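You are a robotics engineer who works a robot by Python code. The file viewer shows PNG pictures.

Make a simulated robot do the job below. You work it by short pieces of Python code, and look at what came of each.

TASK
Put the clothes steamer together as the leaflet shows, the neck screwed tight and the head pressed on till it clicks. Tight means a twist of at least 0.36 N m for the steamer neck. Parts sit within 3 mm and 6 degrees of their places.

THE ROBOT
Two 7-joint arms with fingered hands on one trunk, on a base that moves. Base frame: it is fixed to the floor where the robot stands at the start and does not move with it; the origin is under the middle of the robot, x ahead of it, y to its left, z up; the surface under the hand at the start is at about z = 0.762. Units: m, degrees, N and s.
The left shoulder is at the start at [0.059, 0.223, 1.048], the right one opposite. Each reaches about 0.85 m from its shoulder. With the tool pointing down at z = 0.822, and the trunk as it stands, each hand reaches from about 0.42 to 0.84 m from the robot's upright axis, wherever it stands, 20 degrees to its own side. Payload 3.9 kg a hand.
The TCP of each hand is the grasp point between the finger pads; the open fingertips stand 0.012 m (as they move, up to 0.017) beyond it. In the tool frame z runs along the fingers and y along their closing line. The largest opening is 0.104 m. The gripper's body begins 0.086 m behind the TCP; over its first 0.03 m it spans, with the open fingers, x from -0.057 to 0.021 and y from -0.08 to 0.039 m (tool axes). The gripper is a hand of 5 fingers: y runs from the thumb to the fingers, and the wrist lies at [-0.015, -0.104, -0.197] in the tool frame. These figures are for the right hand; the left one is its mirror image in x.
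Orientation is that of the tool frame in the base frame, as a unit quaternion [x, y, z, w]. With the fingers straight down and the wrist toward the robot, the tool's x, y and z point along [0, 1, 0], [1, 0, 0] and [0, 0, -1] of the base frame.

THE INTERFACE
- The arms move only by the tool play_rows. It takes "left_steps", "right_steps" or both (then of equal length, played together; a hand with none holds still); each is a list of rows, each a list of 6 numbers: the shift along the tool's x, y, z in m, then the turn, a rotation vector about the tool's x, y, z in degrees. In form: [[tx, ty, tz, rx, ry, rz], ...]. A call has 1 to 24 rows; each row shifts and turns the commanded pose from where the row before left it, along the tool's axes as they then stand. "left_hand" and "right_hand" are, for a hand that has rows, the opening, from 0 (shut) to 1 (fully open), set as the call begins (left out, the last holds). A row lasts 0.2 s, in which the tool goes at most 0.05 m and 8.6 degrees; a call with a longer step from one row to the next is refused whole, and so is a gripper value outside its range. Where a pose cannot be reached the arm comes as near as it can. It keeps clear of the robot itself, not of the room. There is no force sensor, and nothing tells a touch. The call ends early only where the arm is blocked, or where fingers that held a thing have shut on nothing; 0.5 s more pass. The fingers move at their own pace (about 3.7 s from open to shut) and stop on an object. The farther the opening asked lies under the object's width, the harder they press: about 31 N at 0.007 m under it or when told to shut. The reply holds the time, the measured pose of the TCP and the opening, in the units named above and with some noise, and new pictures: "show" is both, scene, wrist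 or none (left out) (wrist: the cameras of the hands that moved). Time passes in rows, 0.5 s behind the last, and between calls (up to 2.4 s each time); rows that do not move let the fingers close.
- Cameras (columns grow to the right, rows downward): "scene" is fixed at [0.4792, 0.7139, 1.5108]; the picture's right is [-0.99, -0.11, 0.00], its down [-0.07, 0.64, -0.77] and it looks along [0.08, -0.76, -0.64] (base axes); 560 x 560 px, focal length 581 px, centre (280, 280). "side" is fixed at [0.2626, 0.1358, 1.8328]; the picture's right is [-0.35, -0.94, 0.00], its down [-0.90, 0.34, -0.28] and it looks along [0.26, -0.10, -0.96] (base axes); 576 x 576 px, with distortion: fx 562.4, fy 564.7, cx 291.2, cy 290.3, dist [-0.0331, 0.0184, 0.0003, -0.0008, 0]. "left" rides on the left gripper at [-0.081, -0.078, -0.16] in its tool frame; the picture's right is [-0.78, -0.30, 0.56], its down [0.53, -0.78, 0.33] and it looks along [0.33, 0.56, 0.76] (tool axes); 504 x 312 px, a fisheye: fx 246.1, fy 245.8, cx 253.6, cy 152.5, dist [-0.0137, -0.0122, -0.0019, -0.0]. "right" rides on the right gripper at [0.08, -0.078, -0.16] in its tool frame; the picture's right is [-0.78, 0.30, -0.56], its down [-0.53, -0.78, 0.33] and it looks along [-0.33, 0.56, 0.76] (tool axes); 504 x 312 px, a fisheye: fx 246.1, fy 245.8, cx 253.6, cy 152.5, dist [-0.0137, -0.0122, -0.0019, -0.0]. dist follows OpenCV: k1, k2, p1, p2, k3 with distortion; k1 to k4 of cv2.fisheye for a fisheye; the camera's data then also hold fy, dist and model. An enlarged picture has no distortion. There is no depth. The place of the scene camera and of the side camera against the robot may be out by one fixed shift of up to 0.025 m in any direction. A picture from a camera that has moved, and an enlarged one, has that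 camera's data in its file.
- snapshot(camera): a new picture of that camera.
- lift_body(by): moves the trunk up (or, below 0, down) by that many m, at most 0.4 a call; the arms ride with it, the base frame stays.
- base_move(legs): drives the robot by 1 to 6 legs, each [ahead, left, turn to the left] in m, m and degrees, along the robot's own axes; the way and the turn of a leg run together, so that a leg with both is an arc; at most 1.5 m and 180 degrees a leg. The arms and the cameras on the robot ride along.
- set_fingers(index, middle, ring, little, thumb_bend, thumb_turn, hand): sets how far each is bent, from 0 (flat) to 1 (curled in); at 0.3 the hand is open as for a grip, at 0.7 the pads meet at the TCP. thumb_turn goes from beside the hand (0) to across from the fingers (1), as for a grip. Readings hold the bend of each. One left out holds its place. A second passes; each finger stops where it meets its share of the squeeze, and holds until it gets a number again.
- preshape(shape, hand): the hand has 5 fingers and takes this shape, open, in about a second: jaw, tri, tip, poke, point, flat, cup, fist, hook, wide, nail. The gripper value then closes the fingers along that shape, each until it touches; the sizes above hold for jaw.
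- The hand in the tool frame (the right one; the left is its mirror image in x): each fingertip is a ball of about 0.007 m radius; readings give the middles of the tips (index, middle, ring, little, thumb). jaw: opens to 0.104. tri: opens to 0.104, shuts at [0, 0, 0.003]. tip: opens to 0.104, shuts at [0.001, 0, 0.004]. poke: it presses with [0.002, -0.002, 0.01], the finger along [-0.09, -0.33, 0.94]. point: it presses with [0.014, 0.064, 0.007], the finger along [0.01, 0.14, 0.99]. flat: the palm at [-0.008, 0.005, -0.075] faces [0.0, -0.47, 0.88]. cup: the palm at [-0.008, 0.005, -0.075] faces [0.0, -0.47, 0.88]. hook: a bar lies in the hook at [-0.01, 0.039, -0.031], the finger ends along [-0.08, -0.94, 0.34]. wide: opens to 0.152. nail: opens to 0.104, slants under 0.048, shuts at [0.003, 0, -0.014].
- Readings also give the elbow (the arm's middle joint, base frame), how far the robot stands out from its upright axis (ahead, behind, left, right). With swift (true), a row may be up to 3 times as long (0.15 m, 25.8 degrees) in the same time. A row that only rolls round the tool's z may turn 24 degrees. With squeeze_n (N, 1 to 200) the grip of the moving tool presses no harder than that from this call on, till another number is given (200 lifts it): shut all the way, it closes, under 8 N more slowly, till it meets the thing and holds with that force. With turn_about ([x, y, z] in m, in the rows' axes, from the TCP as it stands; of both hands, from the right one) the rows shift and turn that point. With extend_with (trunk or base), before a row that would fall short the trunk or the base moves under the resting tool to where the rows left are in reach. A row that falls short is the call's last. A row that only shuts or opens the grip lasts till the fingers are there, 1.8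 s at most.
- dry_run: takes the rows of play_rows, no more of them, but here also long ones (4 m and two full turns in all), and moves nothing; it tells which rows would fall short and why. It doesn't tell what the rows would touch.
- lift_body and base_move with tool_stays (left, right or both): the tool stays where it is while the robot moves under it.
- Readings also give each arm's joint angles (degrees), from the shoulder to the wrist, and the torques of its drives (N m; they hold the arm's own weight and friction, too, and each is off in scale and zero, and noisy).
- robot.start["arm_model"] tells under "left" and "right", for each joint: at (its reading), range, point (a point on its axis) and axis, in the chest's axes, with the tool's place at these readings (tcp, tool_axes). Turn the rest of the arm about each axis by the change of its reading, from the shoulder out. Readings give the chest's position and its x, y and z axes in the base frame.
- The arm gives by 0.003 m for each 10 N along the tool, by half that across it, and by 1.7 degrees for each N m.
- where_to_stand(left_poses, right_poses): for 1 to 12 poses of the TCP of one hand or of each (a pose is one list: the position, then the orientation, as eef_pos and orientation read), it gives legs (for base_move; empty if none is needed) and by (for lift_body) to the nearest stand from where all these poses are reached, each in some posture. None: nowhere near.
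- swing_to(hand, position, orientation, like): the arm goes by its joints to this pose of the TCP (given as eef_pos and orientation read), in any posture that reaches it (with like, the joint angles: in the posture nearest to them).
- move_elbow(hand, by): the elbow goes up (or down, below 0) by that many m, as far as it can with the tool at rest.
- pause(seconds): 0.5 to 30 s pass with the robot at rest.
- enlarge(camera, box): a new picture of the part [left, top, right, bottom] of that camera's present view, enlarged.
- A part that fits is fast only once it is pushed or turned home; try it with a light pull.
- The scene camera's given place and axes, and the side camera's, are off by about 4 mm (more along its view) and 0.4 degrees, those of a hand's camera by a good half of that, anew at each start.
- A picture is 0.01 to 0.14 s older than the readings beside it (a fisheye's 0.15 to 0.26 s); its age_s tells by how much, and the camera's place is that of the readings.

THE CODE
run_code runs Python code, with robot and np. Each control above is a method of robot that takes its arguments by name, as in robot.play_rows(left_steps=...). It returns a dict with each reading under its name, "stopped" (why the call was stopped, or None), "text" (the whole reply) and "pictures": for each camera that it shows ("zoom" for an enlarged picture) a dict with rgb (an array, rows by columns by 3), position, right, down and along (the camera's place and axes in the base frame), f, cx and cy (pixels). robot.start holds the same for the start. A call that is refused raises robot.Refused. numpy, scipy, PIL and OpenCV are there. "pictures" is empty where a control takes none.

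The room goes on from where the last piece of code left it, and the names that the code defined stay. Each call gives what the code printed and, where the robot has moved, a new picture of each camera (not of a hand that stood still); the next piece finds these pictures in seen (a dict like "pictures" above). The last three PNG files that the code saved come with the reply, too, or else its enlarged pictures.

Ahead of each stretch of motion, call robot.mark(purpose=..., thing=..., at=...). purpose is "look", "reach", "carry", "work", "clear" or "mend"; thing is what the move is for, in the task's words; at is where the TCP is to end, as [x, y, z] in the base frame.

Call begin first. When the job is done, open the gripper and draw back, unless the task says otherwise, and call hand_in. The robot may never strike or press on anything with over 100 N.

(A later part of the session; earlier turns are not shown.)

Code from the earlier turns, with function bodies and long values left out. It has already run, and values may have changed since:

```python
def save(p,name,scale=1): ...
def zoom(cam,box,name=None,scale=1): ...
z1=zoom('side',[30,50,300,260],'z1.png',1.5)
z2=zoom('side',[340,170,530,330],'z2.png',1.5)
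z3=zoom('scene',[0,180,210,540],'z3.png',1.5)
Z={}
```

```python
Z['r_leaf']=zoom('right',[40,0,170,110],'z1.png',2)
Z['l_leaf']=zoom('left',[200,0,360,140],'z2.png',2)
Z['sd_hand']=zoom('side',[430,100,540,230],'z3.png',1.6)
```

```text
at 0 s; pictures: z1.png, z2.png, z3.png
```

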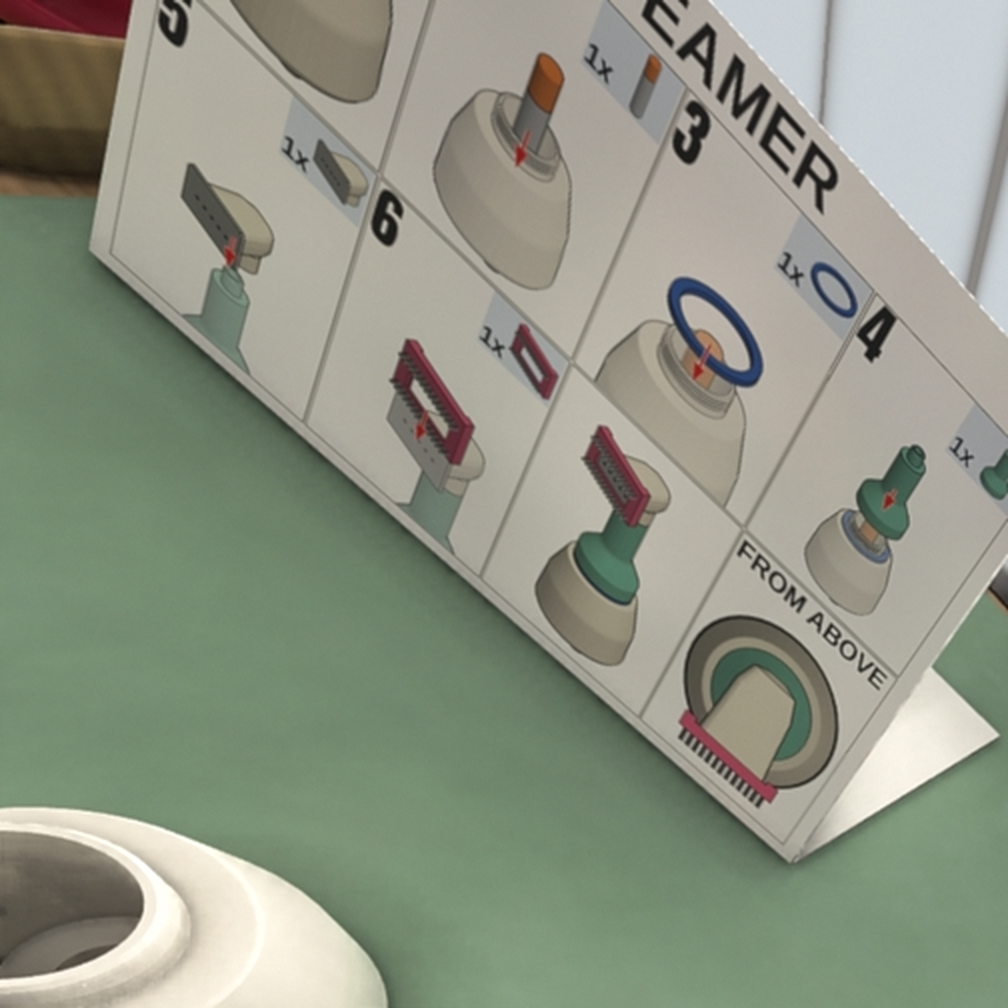

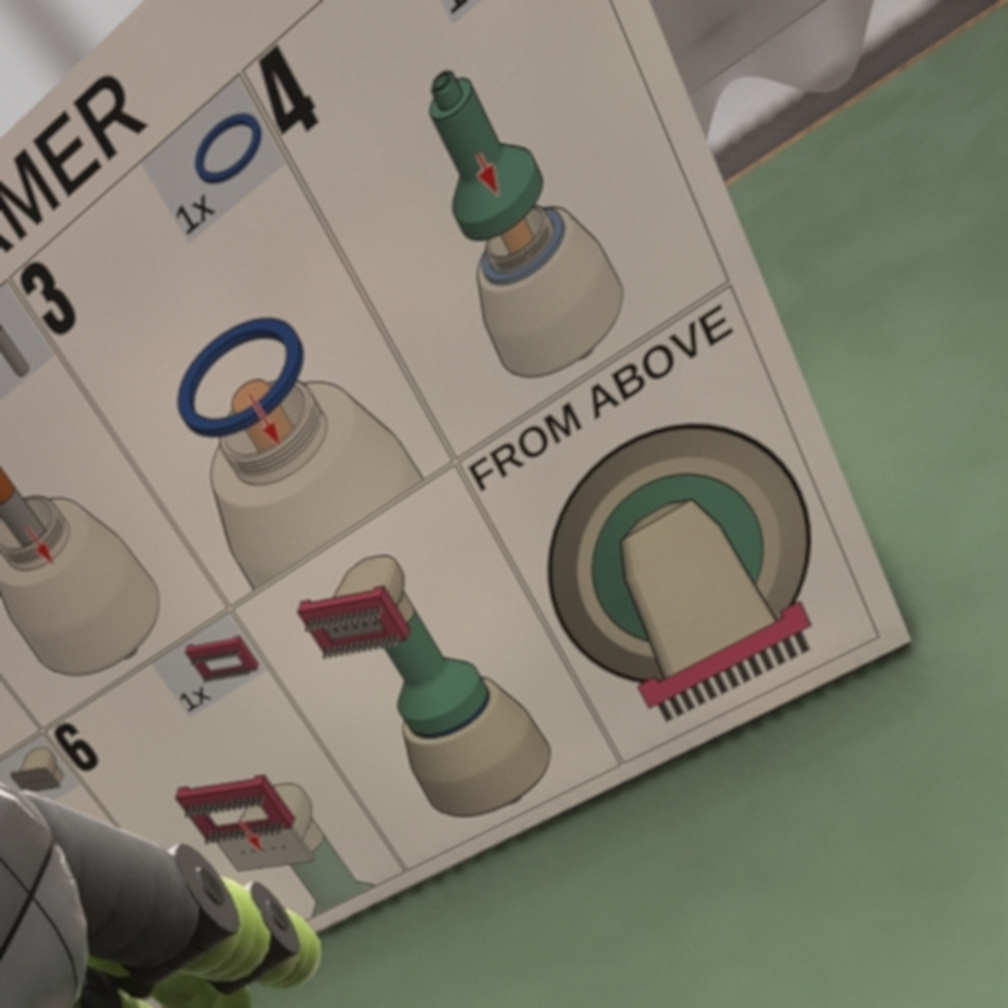

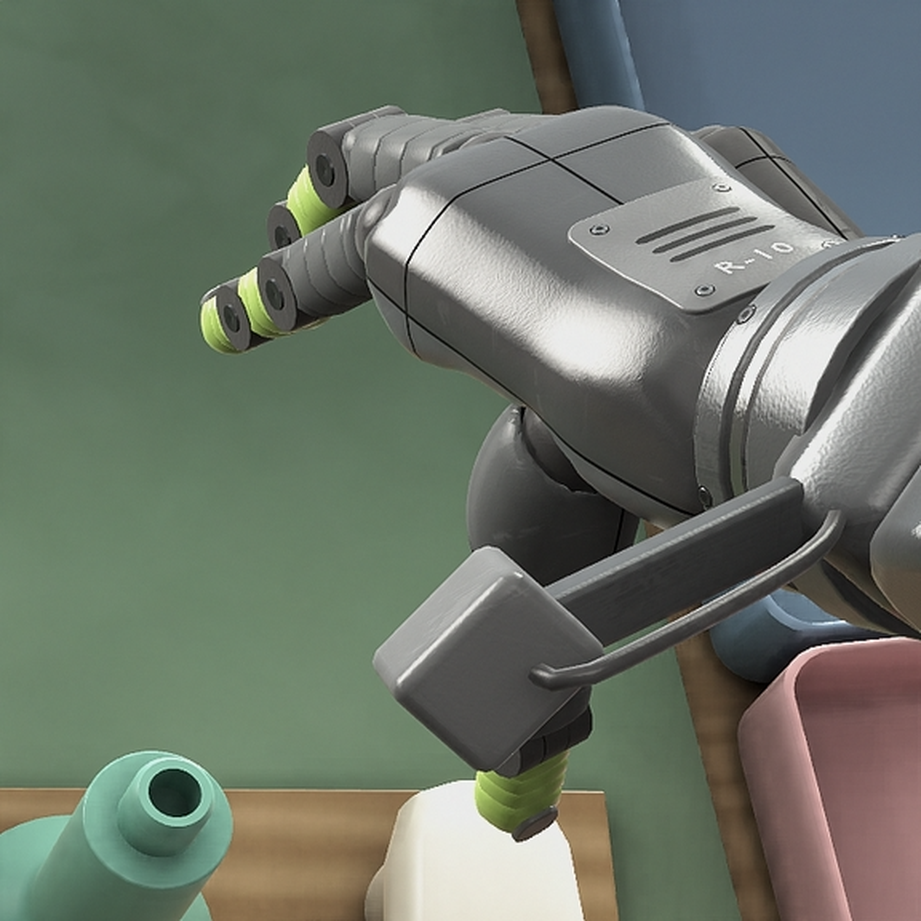

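```python
from scipy.spatial.transform import Rotation as Rot
from scipy.optimize import least_squares
np.set_printoptions(precision=4,suppress=True,linewidth=160)
CAMOF={'sc':'scene','sd':'side','l':'left','r':'right'}
CORR={c:np.zeros(6) for c in ['scene','side','left','right']}
def camof(k): return CAMOF[k.split('_')[0]]
def campose(k,corr=None):
    p=Z[k]; c=camof(k); d=(corr or CORR)[c]
    R=np.stack([p['right'],p['down'],p['along']],1)
    U,_,Vt=np.linalg.svd(R); R=U@Vt
    pos=np.array(p['position'])+(R@d[:3] if c in('left','right') else d[:3])
    return pos,R@Rot.from_rotvec(d[3:]).as_matrix()
def proj(k,X,corr=None):
    pos,R=campose(k,corr); p=Z[k]
    q=(np.asarray(X,float)-pos)@R
    return np.stack([p['f']*q[...,0]/q[...,2]+p['cx'],p['f']*q[...,1]/q[...,2]+p['cy']],-1)
def ray(k,uv,s=1,corr=None):
    pos,R=campose(k,corr); p=Z[k]
    d=R@np.array([(uv[0]/s-p['cx'])/p['f'],(uv[1]/s-p['cy'])/p['f'],1]); return pos,d/np.linalg.norm(d)
def onz(k,uv,z,s=1):
    o,d=ray(k,uv,s); return o+d*(z-o[2])/d[2]
def tri(obs):
    A=np.zeros((3,3));b=np.zeros(3);rs=[]
    for k,uv in obs.items():
        o,d=ray(k,uv,SC[k]); M=np.eye(3)-np.outer(d,d);A+=M;b+=M@o;rs.append((o,M))
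    X=np.linalg.solve(A,b); return X,[round(1000*np.linalg.norm(M@(X-o)),1) for o,M in rs]
SC={'sd_board':1.5,'r_board':2,'l_board':2,'sc_board':1.8,'r_tank':2,'l_tank':2,'sc_tank':1.6,'sd_leaf':1.5,'sc_leaf':1.5,'r_leaf':2,'l_leaf':2,'sd_hand':1.6}
OBS={
'A':{'sd_board':(59,256),'r_board':(695,107),'l_board':(439,736),'sc_board':(56,692)},
'B':{'sd_board':(70,720),'r_board':(291,356),'l_board':(543,968),'sc_board':(787,943),'r_tank':(845,865)},
'C':{'sd_board':(801,723),'r_board':(751,826)},
'N':{'sd_board':(477,261),'r_board':(861,326),'l_board':(948,481),'sc_board':(492,94),'sd_hand':(174,793)},
'K':{'sd_board':(209,274),'r_board':(713,170),'l_board':(586,646),'sc_board':(311,343)},
'Rg':{'sd_board':(229.5,580),'r_board':(522,374),'l_board':(667,857),'sc_board':(689,681)},
'T':{'sc_tank':(461,196),'l_tank':(336,371),'r_tank':(245,441)},
'LTR':{'sd_leaf':(795,160),'sc_leaf':(231,28),'l_board':(149,451)},
'LBR':{'sd_leaf':(837,614),'sc_leaf':(462,343),'l_board':(287,791),'r_leaf':(791,861),'l_leaf':(911,642)},
'LBL':{'sd_leaf':(195,705),'sc_leaf':(157,838),'r_leaf':(89,250)},
'G34':{'sd_leaf':(640,452),'r_leaf':(744,528),'l_leaf':(455,463),'sc_leaf':(289,302)},
'G23':{'sd_leaf':(475,475),'r_leaf':(572,361),'l_leaf':(229,609),'sc_leaf':(210,405)},
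'G12':{'sd_leaf':(305,499),'r_leaf':(380,176),'l_leaf':(42,729),'sc_leaf':(116,527)},
'GBR':{'sd_leaf':(823,606),'r_leaf':(786,841),'l_leaf':(878,636)},
}
def Rof(q): return Rot.from_quat(q).as_matrix()
S=robot.start
def tips(r,h): return np.array(r[h+'_eef_pos'])+np.array(r[h+'_fingertips'])@Rof(r[h+'_orientation']).T
KN=[('sc_board',(962,762),tips(S,'left')[4],0.002),('sc_board',(298,806),tips(S,'left')[3],0.002),('sd_hand',(513,797),tips(S,'right')[4],0.002),('sd_hand',(228,325),tips(S,'right')[0],0.002)]
for k,uv,X,_ in KN: print(k,uv,proj(k,X)*SC[k])
for n in OBS: print(n,*tri(OBS[n]))
cams=list(CORR)
def BA():
    names=list(OBS)
    x0=np.concatenate([np.concatenate([CORR[c] for c in cams]),np.zeros(3)]+[tri(OBS[n])[0] for n in names])
    def res(x):
        corr={c:x[6*i:6*i+6] for i,c in enumerate(cams)}; sh=x[24:27]; P=x[27:].reshape(-1,3); r=[]
        for c in cams:
            if c in('left','right'): r+= [corr[c][:3]/0.0018,corr[c][3:]/np.radians(0.18)]
            else: r+=[(corr[c][:3]-sh)/0.005,corr[c][3:]/np.radians(0.35)]
        r.append(sh/0.015)
        for n,X in zip(names,P):
            for k,uv in OBS[n].items():
                o,d=ray(k,uv,SC[k],corr); v=X-o; r.append((v-d*(v@d))/0.0005)
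        for k,uv,X,sg in KN:
            o,d=ray(k,uv,SC[k],corr); v=X-o; r.append((v-d*(v@d))/sg)
        return np.concatenate(r)
    s=least_squares(res,x0,loss='soft_l1',f_scale=2,x_scale=0.001)
    for i,c in enumerate(cams): CORR[c]=s.x[6*i:6*i+6].copy(); print(c,CORR[c][:3]*1000,np.degrees(CORR[c][3:]))
    print('cost',s.cost)
BA()
for n in OBS: print(n,*tri(OBS[n]))
for k,uv,X,_ in KN: print(k,uv,proj(k,X)*SC[k])
```

```text
sc_board (962, 762) [919.3139 685.5096]
sc_board (298, 806) [247.2654 709.8094]
sd_hand (513, 797) [507.3646 722.23  ]
sd_hand (228, 325) [222.7992 248.6694]
A [ 0.6746 -0.1528  0.7594] [np.float64(7.7), np.float64(5.8), np.float64(7.5), np.float64(6.9)]
B [ 0.4699 -0.0738  0.7576] [np.float64(7.5), np.float64(3.3), np.float64(9.3), np.float64(5.8), np.float64(2.9)]
C [ 0.3502 -0.3864  0.7313] [np.float64(0.7), np.float64(0.7)]
N [ 0.565  -0.2798  0.8818] [np.float64(6.4), np.float64(5.9), np.float64(11.1), np.float64(6.2), np.float64(6.0)]
K [ 0.6054 -0.1798  0.8658] [np.float64(7.9), np.float64(4.8), np.float64(9.6), np.float64(7.7)]
Rg [ 0.4993 -0.1625  0.7699] [np.float64(5.4), np.float64(3.8), np.float64(9.1), np.float64(5.3)]
T [0.5095 0.0893 0.8621] [np.float64(7.4), np.float64(7.2), np.float64(2.7)]
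LTR [ 0.8594 -0.0629  1.0203] [np.float64(4.5), np.float64(6.7), np.float64(7.3)]
LBR [ 0.719  -0.0328  0.7619] [np.float64(9.7), np.float64(9.6), np.float64(6.1), np.float64(5.0), np.float64(6.5)]
LBL [0.8008 0.3787 0.7607] [np.float64(6.2), np.float64(5.2), np.float64(8.4)]
G34 [0.806  0.0598 0.8825] [np.float64(7.9), np.float64(6.5), np.float64(7.5), np.float64(8.6)]
G23 [0.826  0.1575 0.8831] [np.float64(8.3), np.float64(6.8), np.float64(7.7), np.float64(9.4)]
G12 [0.8463 0.2555 0.8831] [np.float64(7.8), np.float64(6.4), np.float64(8.6), np.float64(9.7)]
GBR [ 0.7164 -0.0259  0.785 ] [np.float64(8.4), np.float64(6.0), np.float64(3.6)]
scene [12.8707 -8.0001 12.1881] [ 0.0144  0.2658 -0.086 ]
side [10.9209 -3.2988  9.2872] [-0.0256 -0.1512 -0.123 ]
left [-0.4024  2.3556 -1.1129] [ 0.2711  0.0738 -0.1089]
right [ 1.7897 -0.7195  2.1504] [-0.0091 -0.0933  0.011 ]
cost 37.134423483927904
A [ 0.6771 -0.1533  0.771 ] [np.float64(0.7), np.float64(0.3), np.float64(1.0), np.float64(0.4)]
B [ 0.4737 -0.0753  0.7726] [np.float64(0.7), np.float64(0.2), np.float64(1.5), np.float64(0.8), np.float64(0.4)]
C [ 0.3603 -0.3713  0.7721] [np.float64(0.1), np.float64(0.1)]
N [ 0.5697 -0.2782  0.8941] [np.float64(0.6), np.float64(0.6), np.float64(0.1), np.float64(0.3), np.float64(0.1)]
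K [ 0.6087 -0.1802  0.8763] [np.float64(0.3), np.float64(0.3), np.float64(0.6), np.float64(0.2)]
Rg [ 0.5029 -0.1611  0.7864] [np.float64(1.2), np.float64(0.9), np.float64(1.3), np.float64(0.8)]
T [0.5114 0.084  0.8731] [np.float64(0.2), np.float64(0.1), np.float64(0.3)]
LTR [ 0.8683 -0.0663  1.0269] [np.float64(0.4), np.float64(0.5), np.float64(0.5)]
LBR [ 0.7214 -0.0348  0.7695] [np.float64(0.6), np.float64(0.1), np.float64(0.3), np.float64(0.8), np.float64(0.4)]
LBL [0.8059 0.3738 0.771 ] [np.float64(0.4), np.float64(0.1), np.float64(0.5)]
G34 [0.8109 0.0572 0.8887] [np.float64(0.2), np.float64(0.2), np.float64(0.3), np.float64(0.4)]
G23 [0.8308 0.1548 0.8891] [np.float64(0.9), np.float64(0.2), np.float64(0.7), np.float64(0.4)]
G12 [0.851  0.2527 0.8892] [np.float64(0.2), np.float64(0.2), np.float64(0.7), np.float64(0.5)]
GBR [ 0.7274 -0.027   0.7763] [np.float64(0.7), np.float64(1.0), np.float64(0.4)]
sc_board (962, 762) [964.7288 772.289 ]
sc_board (298, 806) [296.971  800.0083]
sd_hand (513, 797) [513.9899 794.7398]
sd_hand (228, 325) [232.2333 320.9024]
at 0 s; pictures: none, as the robot has not moved
```

```python
Z['sd_head']=zoom('side',[440,185,536,281],'z1.png',1.7); SC['sd_head']=1.7
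Z['sd_brush']=zoom('side',[435,250,515,330],'z2.png',1.7); SC['sd_brush']=1.7
Z['r_brush']=zoom('right',[137,256,197,312],'z3.png',2); SC['r_brush']=2
```

```text
at 0 s; pictures: z1.png, z2.png, z3.png
```

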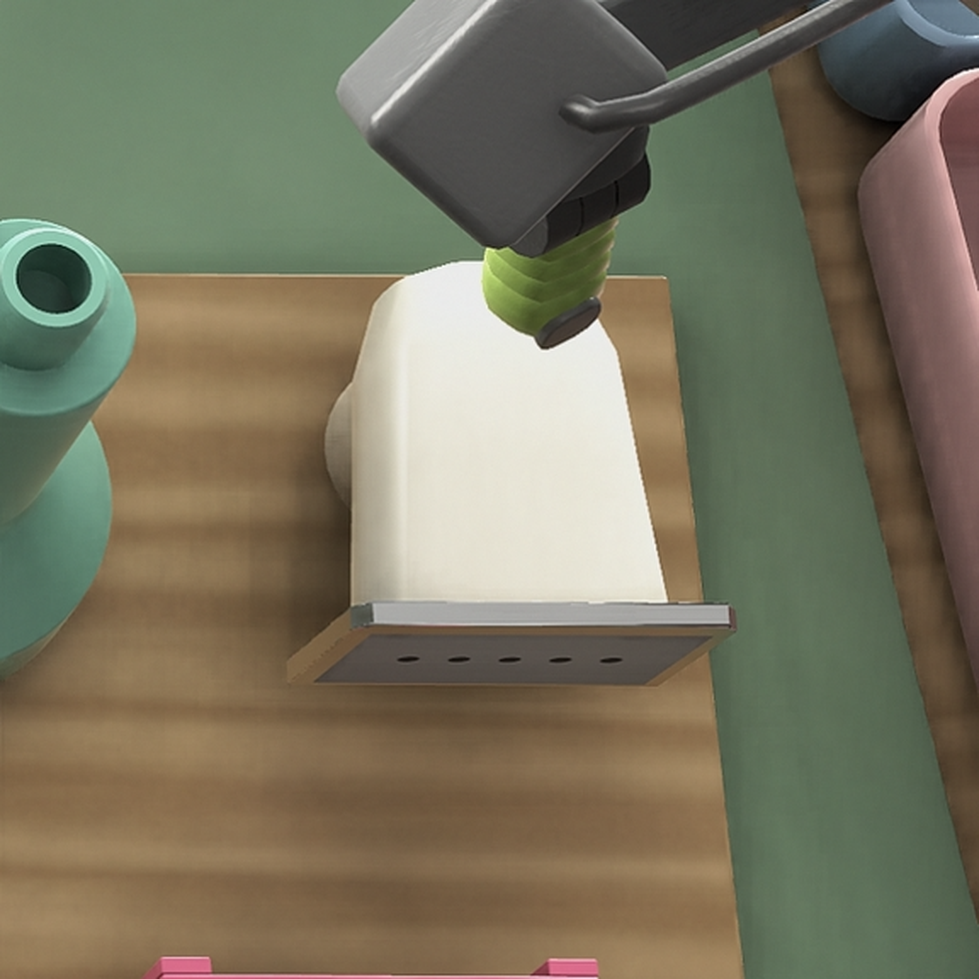

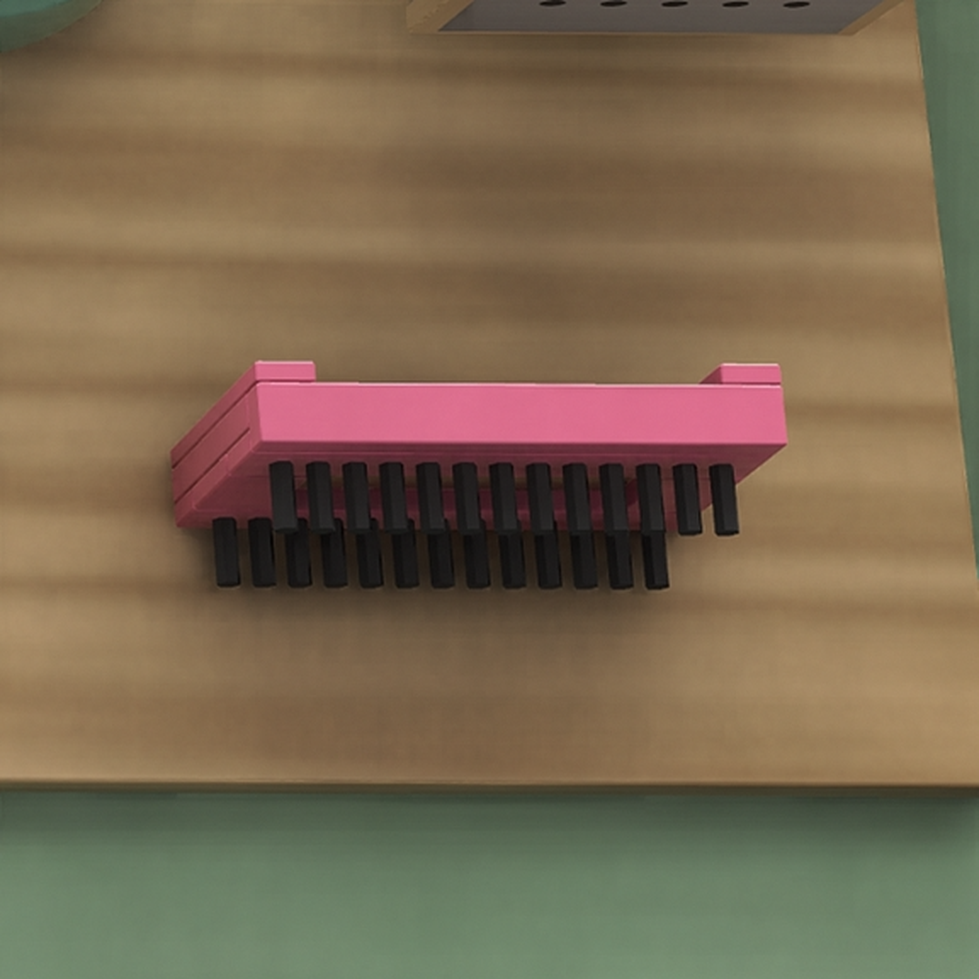

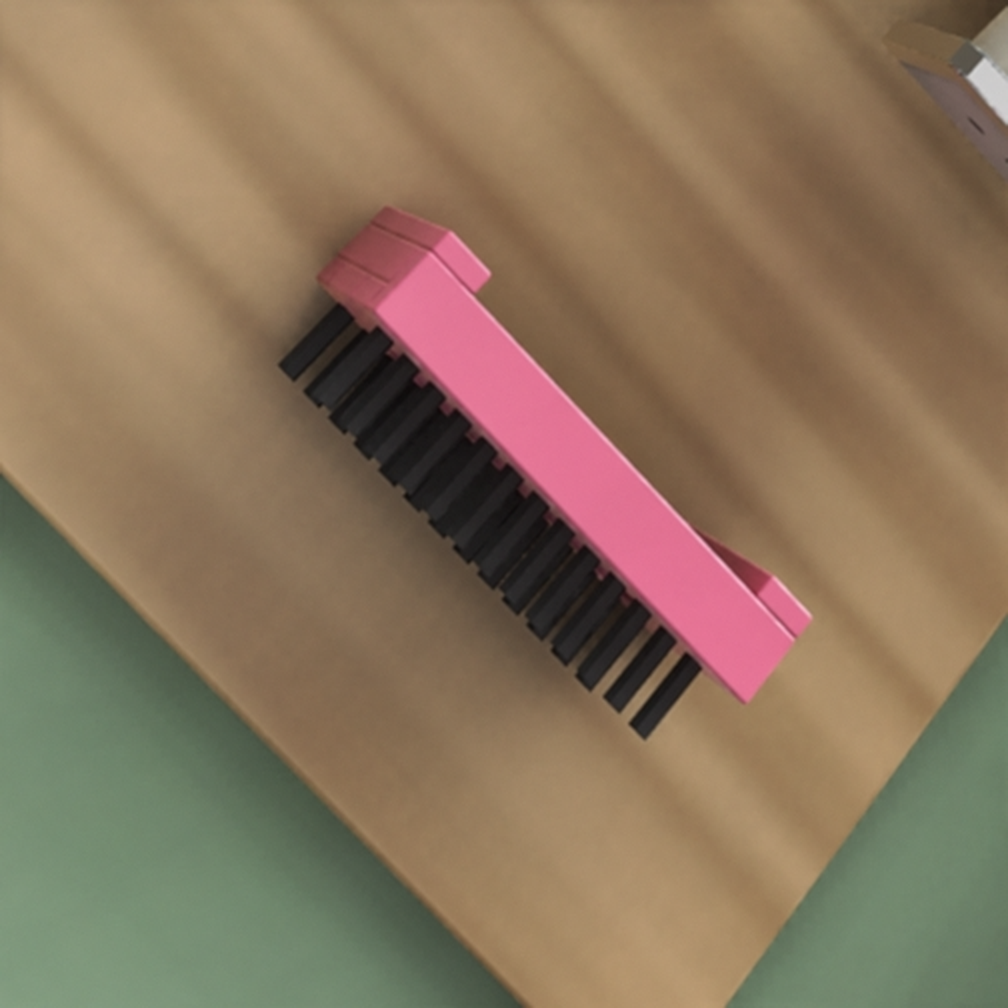

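```python
Z['r_head']=zoom('right',[185,230,245,290],'z1.png',2); SC['r_head']=2
Z['r_neck']=zoom('right',[152,190,212,250],'z2.png',2); SC['r_neck']=2
Z['r_cart']=zoom('right',[122,148,172,198],'z3.png',2); SC['r_cart']=2
```

```text
at 0 s; pictures: z1.png, z2.png, z3.png
```

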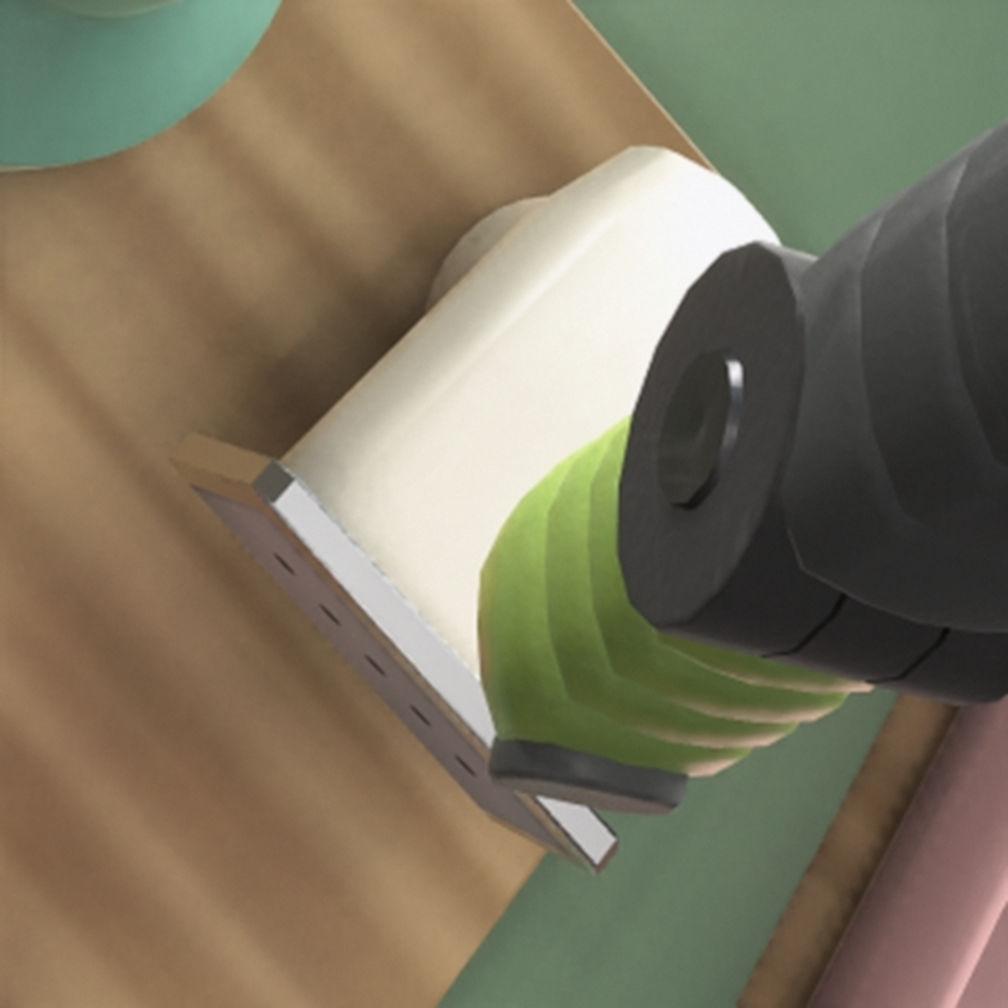

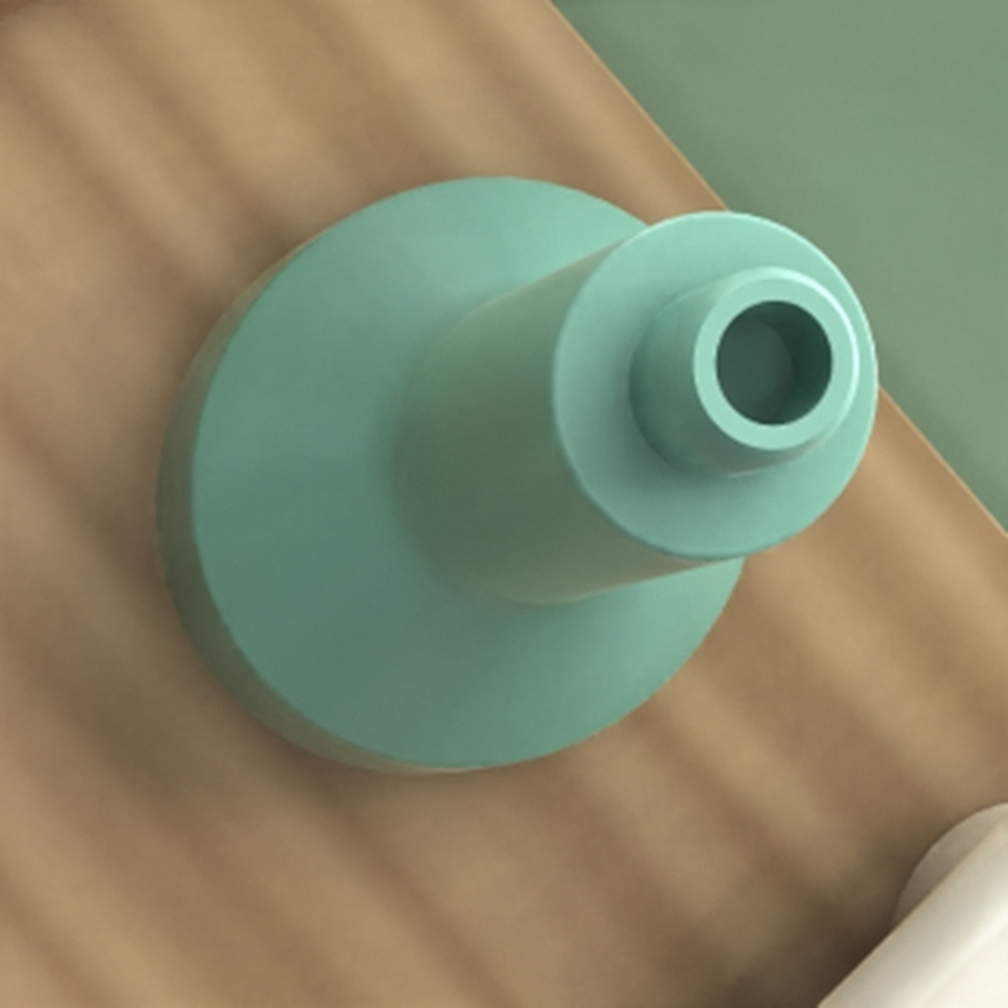

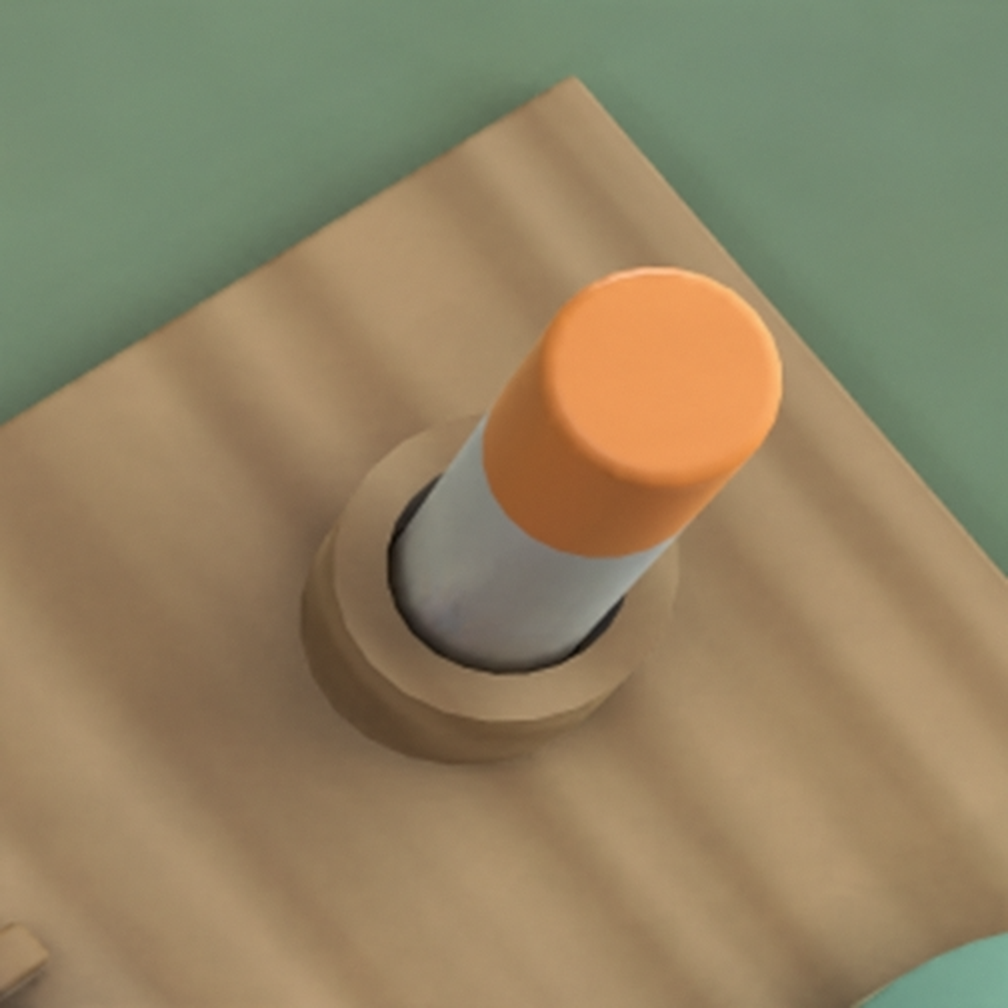

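```python
from scipy.ndimage import map_coordinates, gaussian_filter
def rz(axis,obs,z0):
    def res(x):
        return np.array([np.linalg.norm(onz(k,uv,x[1],SC[k])[:2]-axis[:2])-x[0] for k,L in obs.items() for uv in L])*1000
    s=least_squares(res,[0.02,z0],x_scale=0.001); return s.x,np.round(s.fun,1)
T=tri(OBS['T'])[0]; N=tri(OBS['N'])[0]; K=tri(OBS['K'])[0]; RG=tri(OBS['Rg'])[0]
print('tank in',rz(T,{'sc_tank':[(310,195),(612,200),(455,89),(465,307)],'l_tank':[(175,360),(501,380),(330,218),(340,526)]},0.87))
print('tank out',rz(T,{'sc_tank':[(287,205),(634,210),(465,331)]},0.87))
print('tank shoulder',rz(T,{'sc_tank':[(192,265),(724,290),(470,474)],'l_tank':[(97,390),(661,410),(380,137),(390,664)]},0.85))
print('neckbase',rz(T,{'sc_tank':[(465,397),(340,362),(585,362)]},0.85))
print('tank bottom',rz(T,{'sc_tank':[(118,590),(768,600),(445,843),(200,750),(690,755)],'l_tank':[(783,500),(490,767)]},0.77))
print('funnel top',rz(T,{'l_tank':[(267,430),(400,298),(300,340),(300,505)],'r_tank':[(370,455),(240,515),(290,472)]},0.82))
print('funnel bot',rz(T,{'l_tank':[(324,425),(405,353),(350,485),(350,373)],'r_tank':[(370,489),(310,512)]},0.82))
print('well bot',rz(T,{'l_tank':[(364,445),(425,388),(385,490),(475,412)]},0.77))
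print('ring out',rz(RG,{'sd_board':[(141,578),(319,580),(228,495)],'sc_board':[(545,680),(832,683),(690,591),(690,776)]},0.786))
print('ring in',rz(RG,{'sd_board':[(160,578),(300,580),(228,513),(230,647)],'sc_board':[(576,680),(801,683),(690,610),(690,754)]},0.786))
print('ring out bot',rz(RG,{'sc_board':[(545,692),(832,697),(690,789)]},0.786))
print('neck tube top',rz(N,{'r_neck':[(553,385),(878,385),(720,210),(715,558)],'sc_board':[(422,145),(563,150),(492,188)]},0.88))
print('neck spigot base',rz(N,{'r_neck':[(632,380),(720,474),(660,445)],'sc_board':[(454,145),(531,147),(492,167)]},0.88))
print('neck hole',rz(N,{'r_neck':[(717,362),(833,362),(775,300),(773,425)],'sc_board':[(467,94),(518,94),(492,108)]},0.88))
print('neck skirt top',rz(N,{'r_neck':[(192,490),(490,177),(450,768),(742,565),(260,295)],'sd_board':[(326,358),(502,358),(415,437)]},0.79))
print('neck skirt bot',rz(N,{'r_neck':[(157,505),(250,712),(200,360)],'sd_board':[(320,368),(408,451)]},0.79))
print('neck tube bot',rz(N,{'r_neck':[(392,450),(530,603),(440,570)],'sd_board':[(383,335),(428,380)]},0.82))
print('cart',rz(K,{'r_cart':[(783,380),(655,267),(660,488),(540,370)],'sc_board':[(266,345),(355,345)]},0.87))
print('cart or',rz(K,{'r_cart':[(484,450),(605,558),(520,525)],'sc_board':[(268,438),(311,458)]},0.85))
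print('holder',rz(K,{'r_cart':[(335,560),(510,722),(678,580)]},0.8))
print('holder in',rz(K,{'r_cart':[(388,565),(505,674),(622,605)]},0.8))
for n,o in {'bFL':{'sd_brush':(262,442),'r_brush':(376,313)},'bFR':{'sd_brush':(787,444),'r_brush':(745,704)},'bBL':{'sd_brush':(256,361),'r_brush':(450,231)},'bBR':{'sd_brush':(779,364),'r_brush':(813,617)},'bLipL':{'sd_brush':(314,361),'r_brush':(492,272)},'bLipR':{'sd_brush':(721,364),'r_brush':(774,576)},'bML':{'sd_brush':(258,381),'r_brush':(432,252)},'bFLb':{'sd_brush':(177,525),'r_brush':(316,277)},
 'hFL':{'sd_head':(373,623),'r_head':(274,503)},'hBL':{'sd_head':(372,602),'r_head':(296,479)},'hFR':{'sd_head':(729,625),'r_head':(597,867)},'hBR':{'sd_head':(727,604),'r_head':(617,841)},'hc':{'sd_head':(510,659.5),'r_head':(375,665)},'hFLb':{'sd_head':(288,682),'r_head':(170,458)}}.items(): print(n,*tri(o))
```

```text
tank in (array([0.0256, 0.8734]), array([ 0.5, -0. , -0.2,  0.3,  0.6, -1. ,  0.5, -0.7]))
tank out (array([0.0298, 0.8717]), array([ 0.3, -0.3, -0. ]))
tank shoulder (array([0.0458, 0.8548]), array([ 0.5,  0.2,  0.5,  0.5, -1. ,  0.4, -1.2]))
neckbase (array([0.0311, 0.8567]), array([-0.1,  0.3, -0.2]))
tank bottom (array([0.0591, 0.7717]), array([ 0.6,  0.8,  0.2,  0.3, -0.5, -0.9, -0.5]))
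funnel top (array([0.0258, 0.8124]), array([ 0.4,  0.4,  0.7, -0.9, -0.1, -0.4, -0.1]))
funnel bot (array([0.0159, 0.8085]), array([ 0.4,  0.2, -0.7,  0.5, -0.4, -0. ]))
well bot (array([0.0117, 0.7949]), array([-0.1,  0.1,  0.1, -0.1]))
ring out (array([0.039 , 0.7857]), array([-0. , -0.5,  1.3,  0.6, -0.8, -0.4, -0.3]))
ring in (array([0.0304, 0.786 ]), array([ 0.4, -0.2,  1.5, -1.3,  0.9, -0.6, -0.5, -0. ]))
ring out bot (array([0.039 , 0.7812]), array([ 0.6, -0.5, -0.1]))
neck tube top (array([0.0198, 0.8763]), array([-0.8,  0.4,  0.2, -0.2, -0.2,  0.2,  0.3]))
neck spigot base (array([0.0104, 0.8769]), array([-0.3, -0. , -0.7,  0.2,  0.6,  0.2]))
neck hole (array([0.007 , 0.8941]), array([-0.6,  0.3, -0. , -0.1,  0.3, -0. ,  0.2]))
neck skirt top (array([0.0386, 0.7909]), array([-0.3, -0.1,  0.1, -0.1, -0.3,  0.9,  0.1, -0.4]))
neck skirt bot (array([0.0383, 0.7725]), array([ 0.3,  0.3, -0.5,  0. , -0.1]))
neck tube bot (array([0.0194, 0.8125]), array([-0.4,  0.3,  0.2, -0.5,  0.4]))
cart (array([0.0118, 0.876 ]), array([ 0.1, -0. ,  0.1, -0.2, -0.1,  0. ]))
cart or (array([0.0118, 0.8471]), array([-0. ,  0.1, -0.2,  0.1,  0. ]))
holder (array([0.0187, 0.7961]), array([ 0.1, -0.1, -0. ]))
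holder in (array([0.0131, 0.7965]), array([ 0.2, -0.1, -0. ]))
bFL [ 0.4464 -0.2659  0.8209] [np.float64(0.3), np.float64(0.3)]
bFR [ 0.4171 -0.3417  0.8226] [np.float64(0.1), np.float64(0.1)]
bBL [ 0.4586 -0.27    0.8223] [np.float64(0.1), np.float64(0.1)]
bBR [ 0.4293 -0.3467  0.822 ] [np.float64(0.1), np.float64(0.1)]
bLipL [ 0.4556 -0.2787  0.8215] [np.float64(0.1), np.float64(0.1)]
bLipR [ 0.4325 -0.3383  0.822 ] [np.float64(0.2), np.float64(0.2)]
bML [ 0.4555 -0.269   0.8222] [np.float64(0.2), np.float64(0.2)]
bFLb [ 0.4463 -0.2648  0.7748] [np.float64(0.2), np.float64(0.2)]
hFL [ 0.5031 -0.3324  0.8317] [np.float64(0.1), np.float64(0.1)]
hBL [ 0.5066 -0.3332  0.8337] [np.float64(0.1), np.float64(0.1)]
hFR [ 0.4784 -0.3942  0.8344] [np.float64(0.2), np.float64(0.2)]
hBR [ 0.482  -0.3948  0.8364] [np.float64(0.2), np.float64(0.2)]
hc [ 0.4916 -0.3631  0.8115] [np.float64(0.0), np.float64(0.0)]
hFLb [ 0.5069 -0.33    0.7912] [np.float64(0.2), np.float64(0.2)]
at 0 s; pictures: none, as the robot has not moved
```

```python
def sil(k,uv,axis):
    o,d=ray(k,uv,SC[k]); t=((axis[:2]-o[:2])@d[:2])/(d[:2]@d[:2]); P=o+t*d; return round(np.linalg.norm(P[:2]-axis[:2]),4),round(P[2],4)
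for uv in [(200,220),(165,305),(132,380),(124,450),(118,560),(716,240),(745,330),(765,390),(773,470),(768,600)]: print(uv,sil('sc_tank',uv,T))
def oncyl(k,uv,axis,r):
    o,d=ray(k,uv,SC[k]); a=d[:2]@d[:2]; b=2*d[:2]@(o[:2]-axis[:2]); c=(o[:2]-axis[:2])@(o[:2]-axis[:2])-r*r
    t=(-b-np.sqrt(max(b*b-4*a*c,0)))/(2*a); P=o+t*d; return P,np.degrees(np.arctan2(P[1]-axis[1],P[0]-axis[0]))
print('kink',oncyl('sc_tank',(460,678),T,0.057))
print('MAX line start',oncyl('sc_tank',(718,648),T,0.057),'A',oncyl('sc_tank',(757,560),T,0.0565),'foot',oncyl('sc_tank',(562,836),T,0.055))
for uv in [(415,753),(492,757),(555,747),(582,744)]:
    P=onz('l_tank',uv,0.815,2); print(uv,P,np.linalg.norm(P[:2]-T[:2]),np.degrees(np.arctan2(P[1]-T[1],P[0]-T[0])))
def onplane(k,uv,p0,n):
    o,d=ray(k,uv,SC[k]); return o+d*((p0-o)@n)/(d@n)
pL=np.array(S['left_eef_pos']);RL=Rof(S['left_orientation'])
for nm,uv,x in [('thumbIP',(933,690),0.009),('thumbMCP',(893,515),0.0),('thumbbase',(870,465),0.0),('litDIP',(347,760),0.05),('litPIP',(410,693),0.052),('litMCP',(510,540),0.045),('ringPIP',(318,655),0.036),('ringMCP',(465,475),0.028),('midPIP',(270,590),0.019),('palm bottom',(700,535),0.045),('palm heel',(880,450),0.04),('wrist',(970,170),0.015),('wrist top',(870,90),0.015)]:
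    P=onplane('sc_board',uv,pL+RL[:,0]*x,RL[:,0]); print(nm,(P-pL)@RL)
AM=S['arm_model']
def fk(h,q,rd):
    m=AM[h]; R=np.eye(3); t=np.zeros(3); pts=[]; axs=[]
    for i in range(7):
        a=np.array(m['axis'][i]); a=a/np.linalg.norm(a); p=np.array(m['point'][i])
        pts.append(R@p+t); axs.append(R@a)
        Ri=Rot.from_rotvec(a*np.radians(q[i]-m['at'][i])).as_matrix()
        t=R@(p-Ri@p)+t; R=R@Ri
    C=np.array(rd['chest axes']).T; c=np.array(rd['chest position'])
    return C@(R@np.array(m['tcp'])+t)+c, C@R@np.array(m['tool_axes']).T, np.array(pts)@C.T+c, np.array(axs)@C.T
for h in('left','right'):
    o=fk(h,S[h+'_joint angles'],S); print(o[0],o[1],o[2],sep='\n')
```

```text
(200, 220) (np.float64(0.045), np.float64(0.8667))
(165, 305) (np.float64(0.051), np.float64(0.8456))
(132, 380) (np.float64(0.0569), np.float64(0.8267))
(124, 450) (np.float64(0.0584), np.float64(0.8082))
(118, 560) (np.float64(0.0597), np.float64(0.7779))
(716, 240) (np.float64(0.0438), np.float64(0.8692))
(745, 330) (np.float64(0.0503), np.float64(0.8481))
(765, 390) (np.float64(0.0549), np.float64(0.8338))
(773, 470) (np.float64(0.0578), np.float64(0.8135))
(768, 600) (np.float64(0.0596), np.float64(0.7783))
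kink (array([0.5057, 0.1408, 0.8144]), np.float64(95.75649921619444))
MAX line start (array([0.4612, 0.111 , 0.7919]), np.float64(151.74666763622662)) A (array([0.4547, 0.0875, 0.7886]), np.float64(176.53820663118645)) foot (array([0.4862, 0.1329, 0.7632]), np.float64(117.28645228053566))
(415, 753) [0.4611 0.1123 0.815 ] 0.057635939035972854 150.64021911849605
(492, 757) [0.4559 0.1009 0.815 ] 0.058025858996114434 163.10343231691317
(555, 747) [0.4535 0.0908 0.815 ] 0.05823648895399023 173.35390202749298
(582, 744) [0.4524 0.0867 0.815 ] 0.05905454328906898 177.47098975867092
thumbIP [ 0.009  -0.0511 -0.0247]
thumbMCP [ 0.     -0.0416 -0.0559]
thumbbase [ 0.     -0.0369 -0.0663]
litDIP [ 0.05    0.0474 -0.0349]
litPIP [ 0.052   0.0366 -0.0524]
litMCP [ 0.045   0.0212 -0.0805]
ringPIP [ 0.036   0.0539 -0.0456]
ringMCP [ 0.028   0.0301 -0.08  ]
midPIP [ 0.019   0.0643 -0.0451]
palm bottom [ 0.045  -0.0094 -0.0842]
palm heel [ 0.04   -0.0368 -0.0999]
wrist [ 0.015  -0.0476 -0.137 ]
wrist top [ 0.015  -0.0309 -0.1506]
[0.5063 0.1338 1.0224]
[[ 0.0013  1.      0.0023]
 [ 1.     -0.0013 -0.0003]
 [-0.0004  0.0023 -1.    ]]
[[0.059  0.1532 1.0478]
 [0.059  0.2227 1.0479]
 [0.1429 0.273  1.0382]
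 [0.3476 0.3778 1.0281]
 [0.3779 0.3079 1.0911]
 [0.4013 0.149  1.2194]
 [0.4346 0.1489 1.1756]]
[ 0.5349 -0.2487  1.114 ]
[[ 0.0008  1.      0.0006]
 [ 1.     -0.0008 -0.    ]
 [-0.      0.0006 -1.    ]]
[[ 0.059  -0.1539  1.0479]
 [ 0.059  -0.2234  1.0478]
 [ 0.1296 -0.291   1.0586]
 [ 0.3029 -0.4373  1.098 ]
 [ 0.3538 -0.3904  1.1684]
 [ 0.4303 -0.2637  1.3112]
 [ 0.4634 -0.2637  1.2673]]
at 0 s; pictures: none, as the robot has not moved
```

```python
from scipy.spatial.transform import Slerp
from scipy.interpolate import PchipInterpolator, CubicSpline
def Rz(a): return Rot.from_euler('z',a,degrees=True).as_matrix()
R0=np.array([[0,1,0],[1,0,0],[0,0,-1.]]).T
def Rdown(yaw,pitch=0):  # yaw: heading of tool y; pitch: about tool x
    return Rz(yaw)@R0@Rot.from_euler('x',pitch,degrees=True).as_matrix()
def RsideL(head,tilt):
    z=np.array([np.cos(np.radians(tilt)),0,-np.sin(np.radians(tilt))]); y=np.array([0,1,0.]); x=np.cross(y,z)
    return Rz(head)@np.stack([x,y,z],1)
CMD={h:(np.array(S[h+'_eef_pos']),Rof(S[h+'_orientation'])) for h in('left','right')}
RD=S
def rows_from(poses,start):
    p,R=start; rows=[]
    for p2,R2 in poses:
        rows.append([float(v) for v in np.concatenate([R.T@(np.array(p2)-p),np.degrees(Rot.from_matrix(R.T@R2).as_rotvec())])]); p,R=np.array(p2),R2
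    return rows
def dry(h,poses,start=None):
    r=robot.dry_run(**{h+'_steps':rows_from(poses,start or CMD[h])}); return r
def ik(h,p,R,q0,rd=None,w=0.002):
    rd=rd or RD; rg=np.array(AM[h]['range']); q0=np.clip(q0,rg[:,0]+.5,rg[:,1]-.5)
    def res(q):
        a,B,_,_=fk(h,q,rd); return np.concatenate([(a-p)*100,Rot.from_matrix(R.T@B).as_rotvec()*20,(q-q0)*w])
    s=least_squares(res,q0,bounds=(rg[:,0],rg[:,1])); return s.x,np.linalg.norm(s.fun[:6])
for head in(-60,-75,-90,-105):
  for tilt in (15,25):
    r=dry('left',[(np.array([0.51,0.22,0.93]),RsideL(head,tilt+15)),(np.array([T[0],T[1],0.822]),RsideL(head,tilt))])
    print(head,tilt,r['text'])
print(r.keys())
```

```text
-60 15 every row is in reach
left fingertips at the last pose, as now bent (base frame): [[0.564, 0.11, 0.828], [0.563, 0.113, 0.811], [0.56, 0.121, 0.795], [0.546, 0.139, 0.786], [0.461, 0.054, 0.822]]
-60 25 every row is in reach
left fingertips at the last pose, as now bent (base frame): [[0.564, 0.109, 0.827], [0.562, 0.115, 0.811], [0.557, 0.125, 0.797], [0.543, 0.144, 0.792], [0.461, 0.054, 0.821]]
-75 15 every row is in reach
left fingertips at the last pose, as now bent (base frame): [[0.568, 0.095, 0.828], [0.569, 0.099, 0.811], [0.567, 0.107, 0.795], [0.559, 0.128, 0.786], [0.455, 0.068, 0.822]]
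-75 25 every row is in reach
left fingertips at the last pose, as now bent (base frame): [[0.569, 0.095, 0.827], [0.568, 0.101, 0.811], [0.566, 0.112, 0.797], [0.557, 0.134, 0.792], [0.455, 0.068, 0.821]]
-90 15 every row is in reach
left fingertips at the last pose, as now bent (base frame): [[0.569, 0.08, 0.828], [0.57, 0.084, 0.811], [0.571, 0.092, 0.795], [0.568, 0.114, 0.786], [0.452, 0.083, 0.822]]
-90 25 every row is in reach
left fingertips at the last pose, as now bent (base frame): [[0.569, 0.079, 0.827], [0.57, 0.086, 0.811], [0.571, 0.097, 0.797], [0.568, 0.12, 0.792], [0.452, 0.083, 0.821]]
-105 15 every row is in reach
left fingertips at the last pose, as now bent (base frame): [[0.566, 0.065, 0.828], [0.568, 0.069, 0.811], [0.571, 0.076, 0.796], [0.574, 0.098, 0.786], [0.454, 0.098, 0.822]]
-105 25 every row is in reach
left fingertips at the last pose, as now bent (base frame): [[0.566, 0.065, 0.827], [0.569, 0.071, 0.811], [0.572, 0.081, 0.797], [0.576, 0.104, 0.792], [0.454, 0.098, 0.821]]
dict_keys(['stopped', 'text', 'every row is in reach', 'left fingertips at the last pose, as now bent (base frame)', 'pictures'])
at 0 s; pictures: scene, side
```

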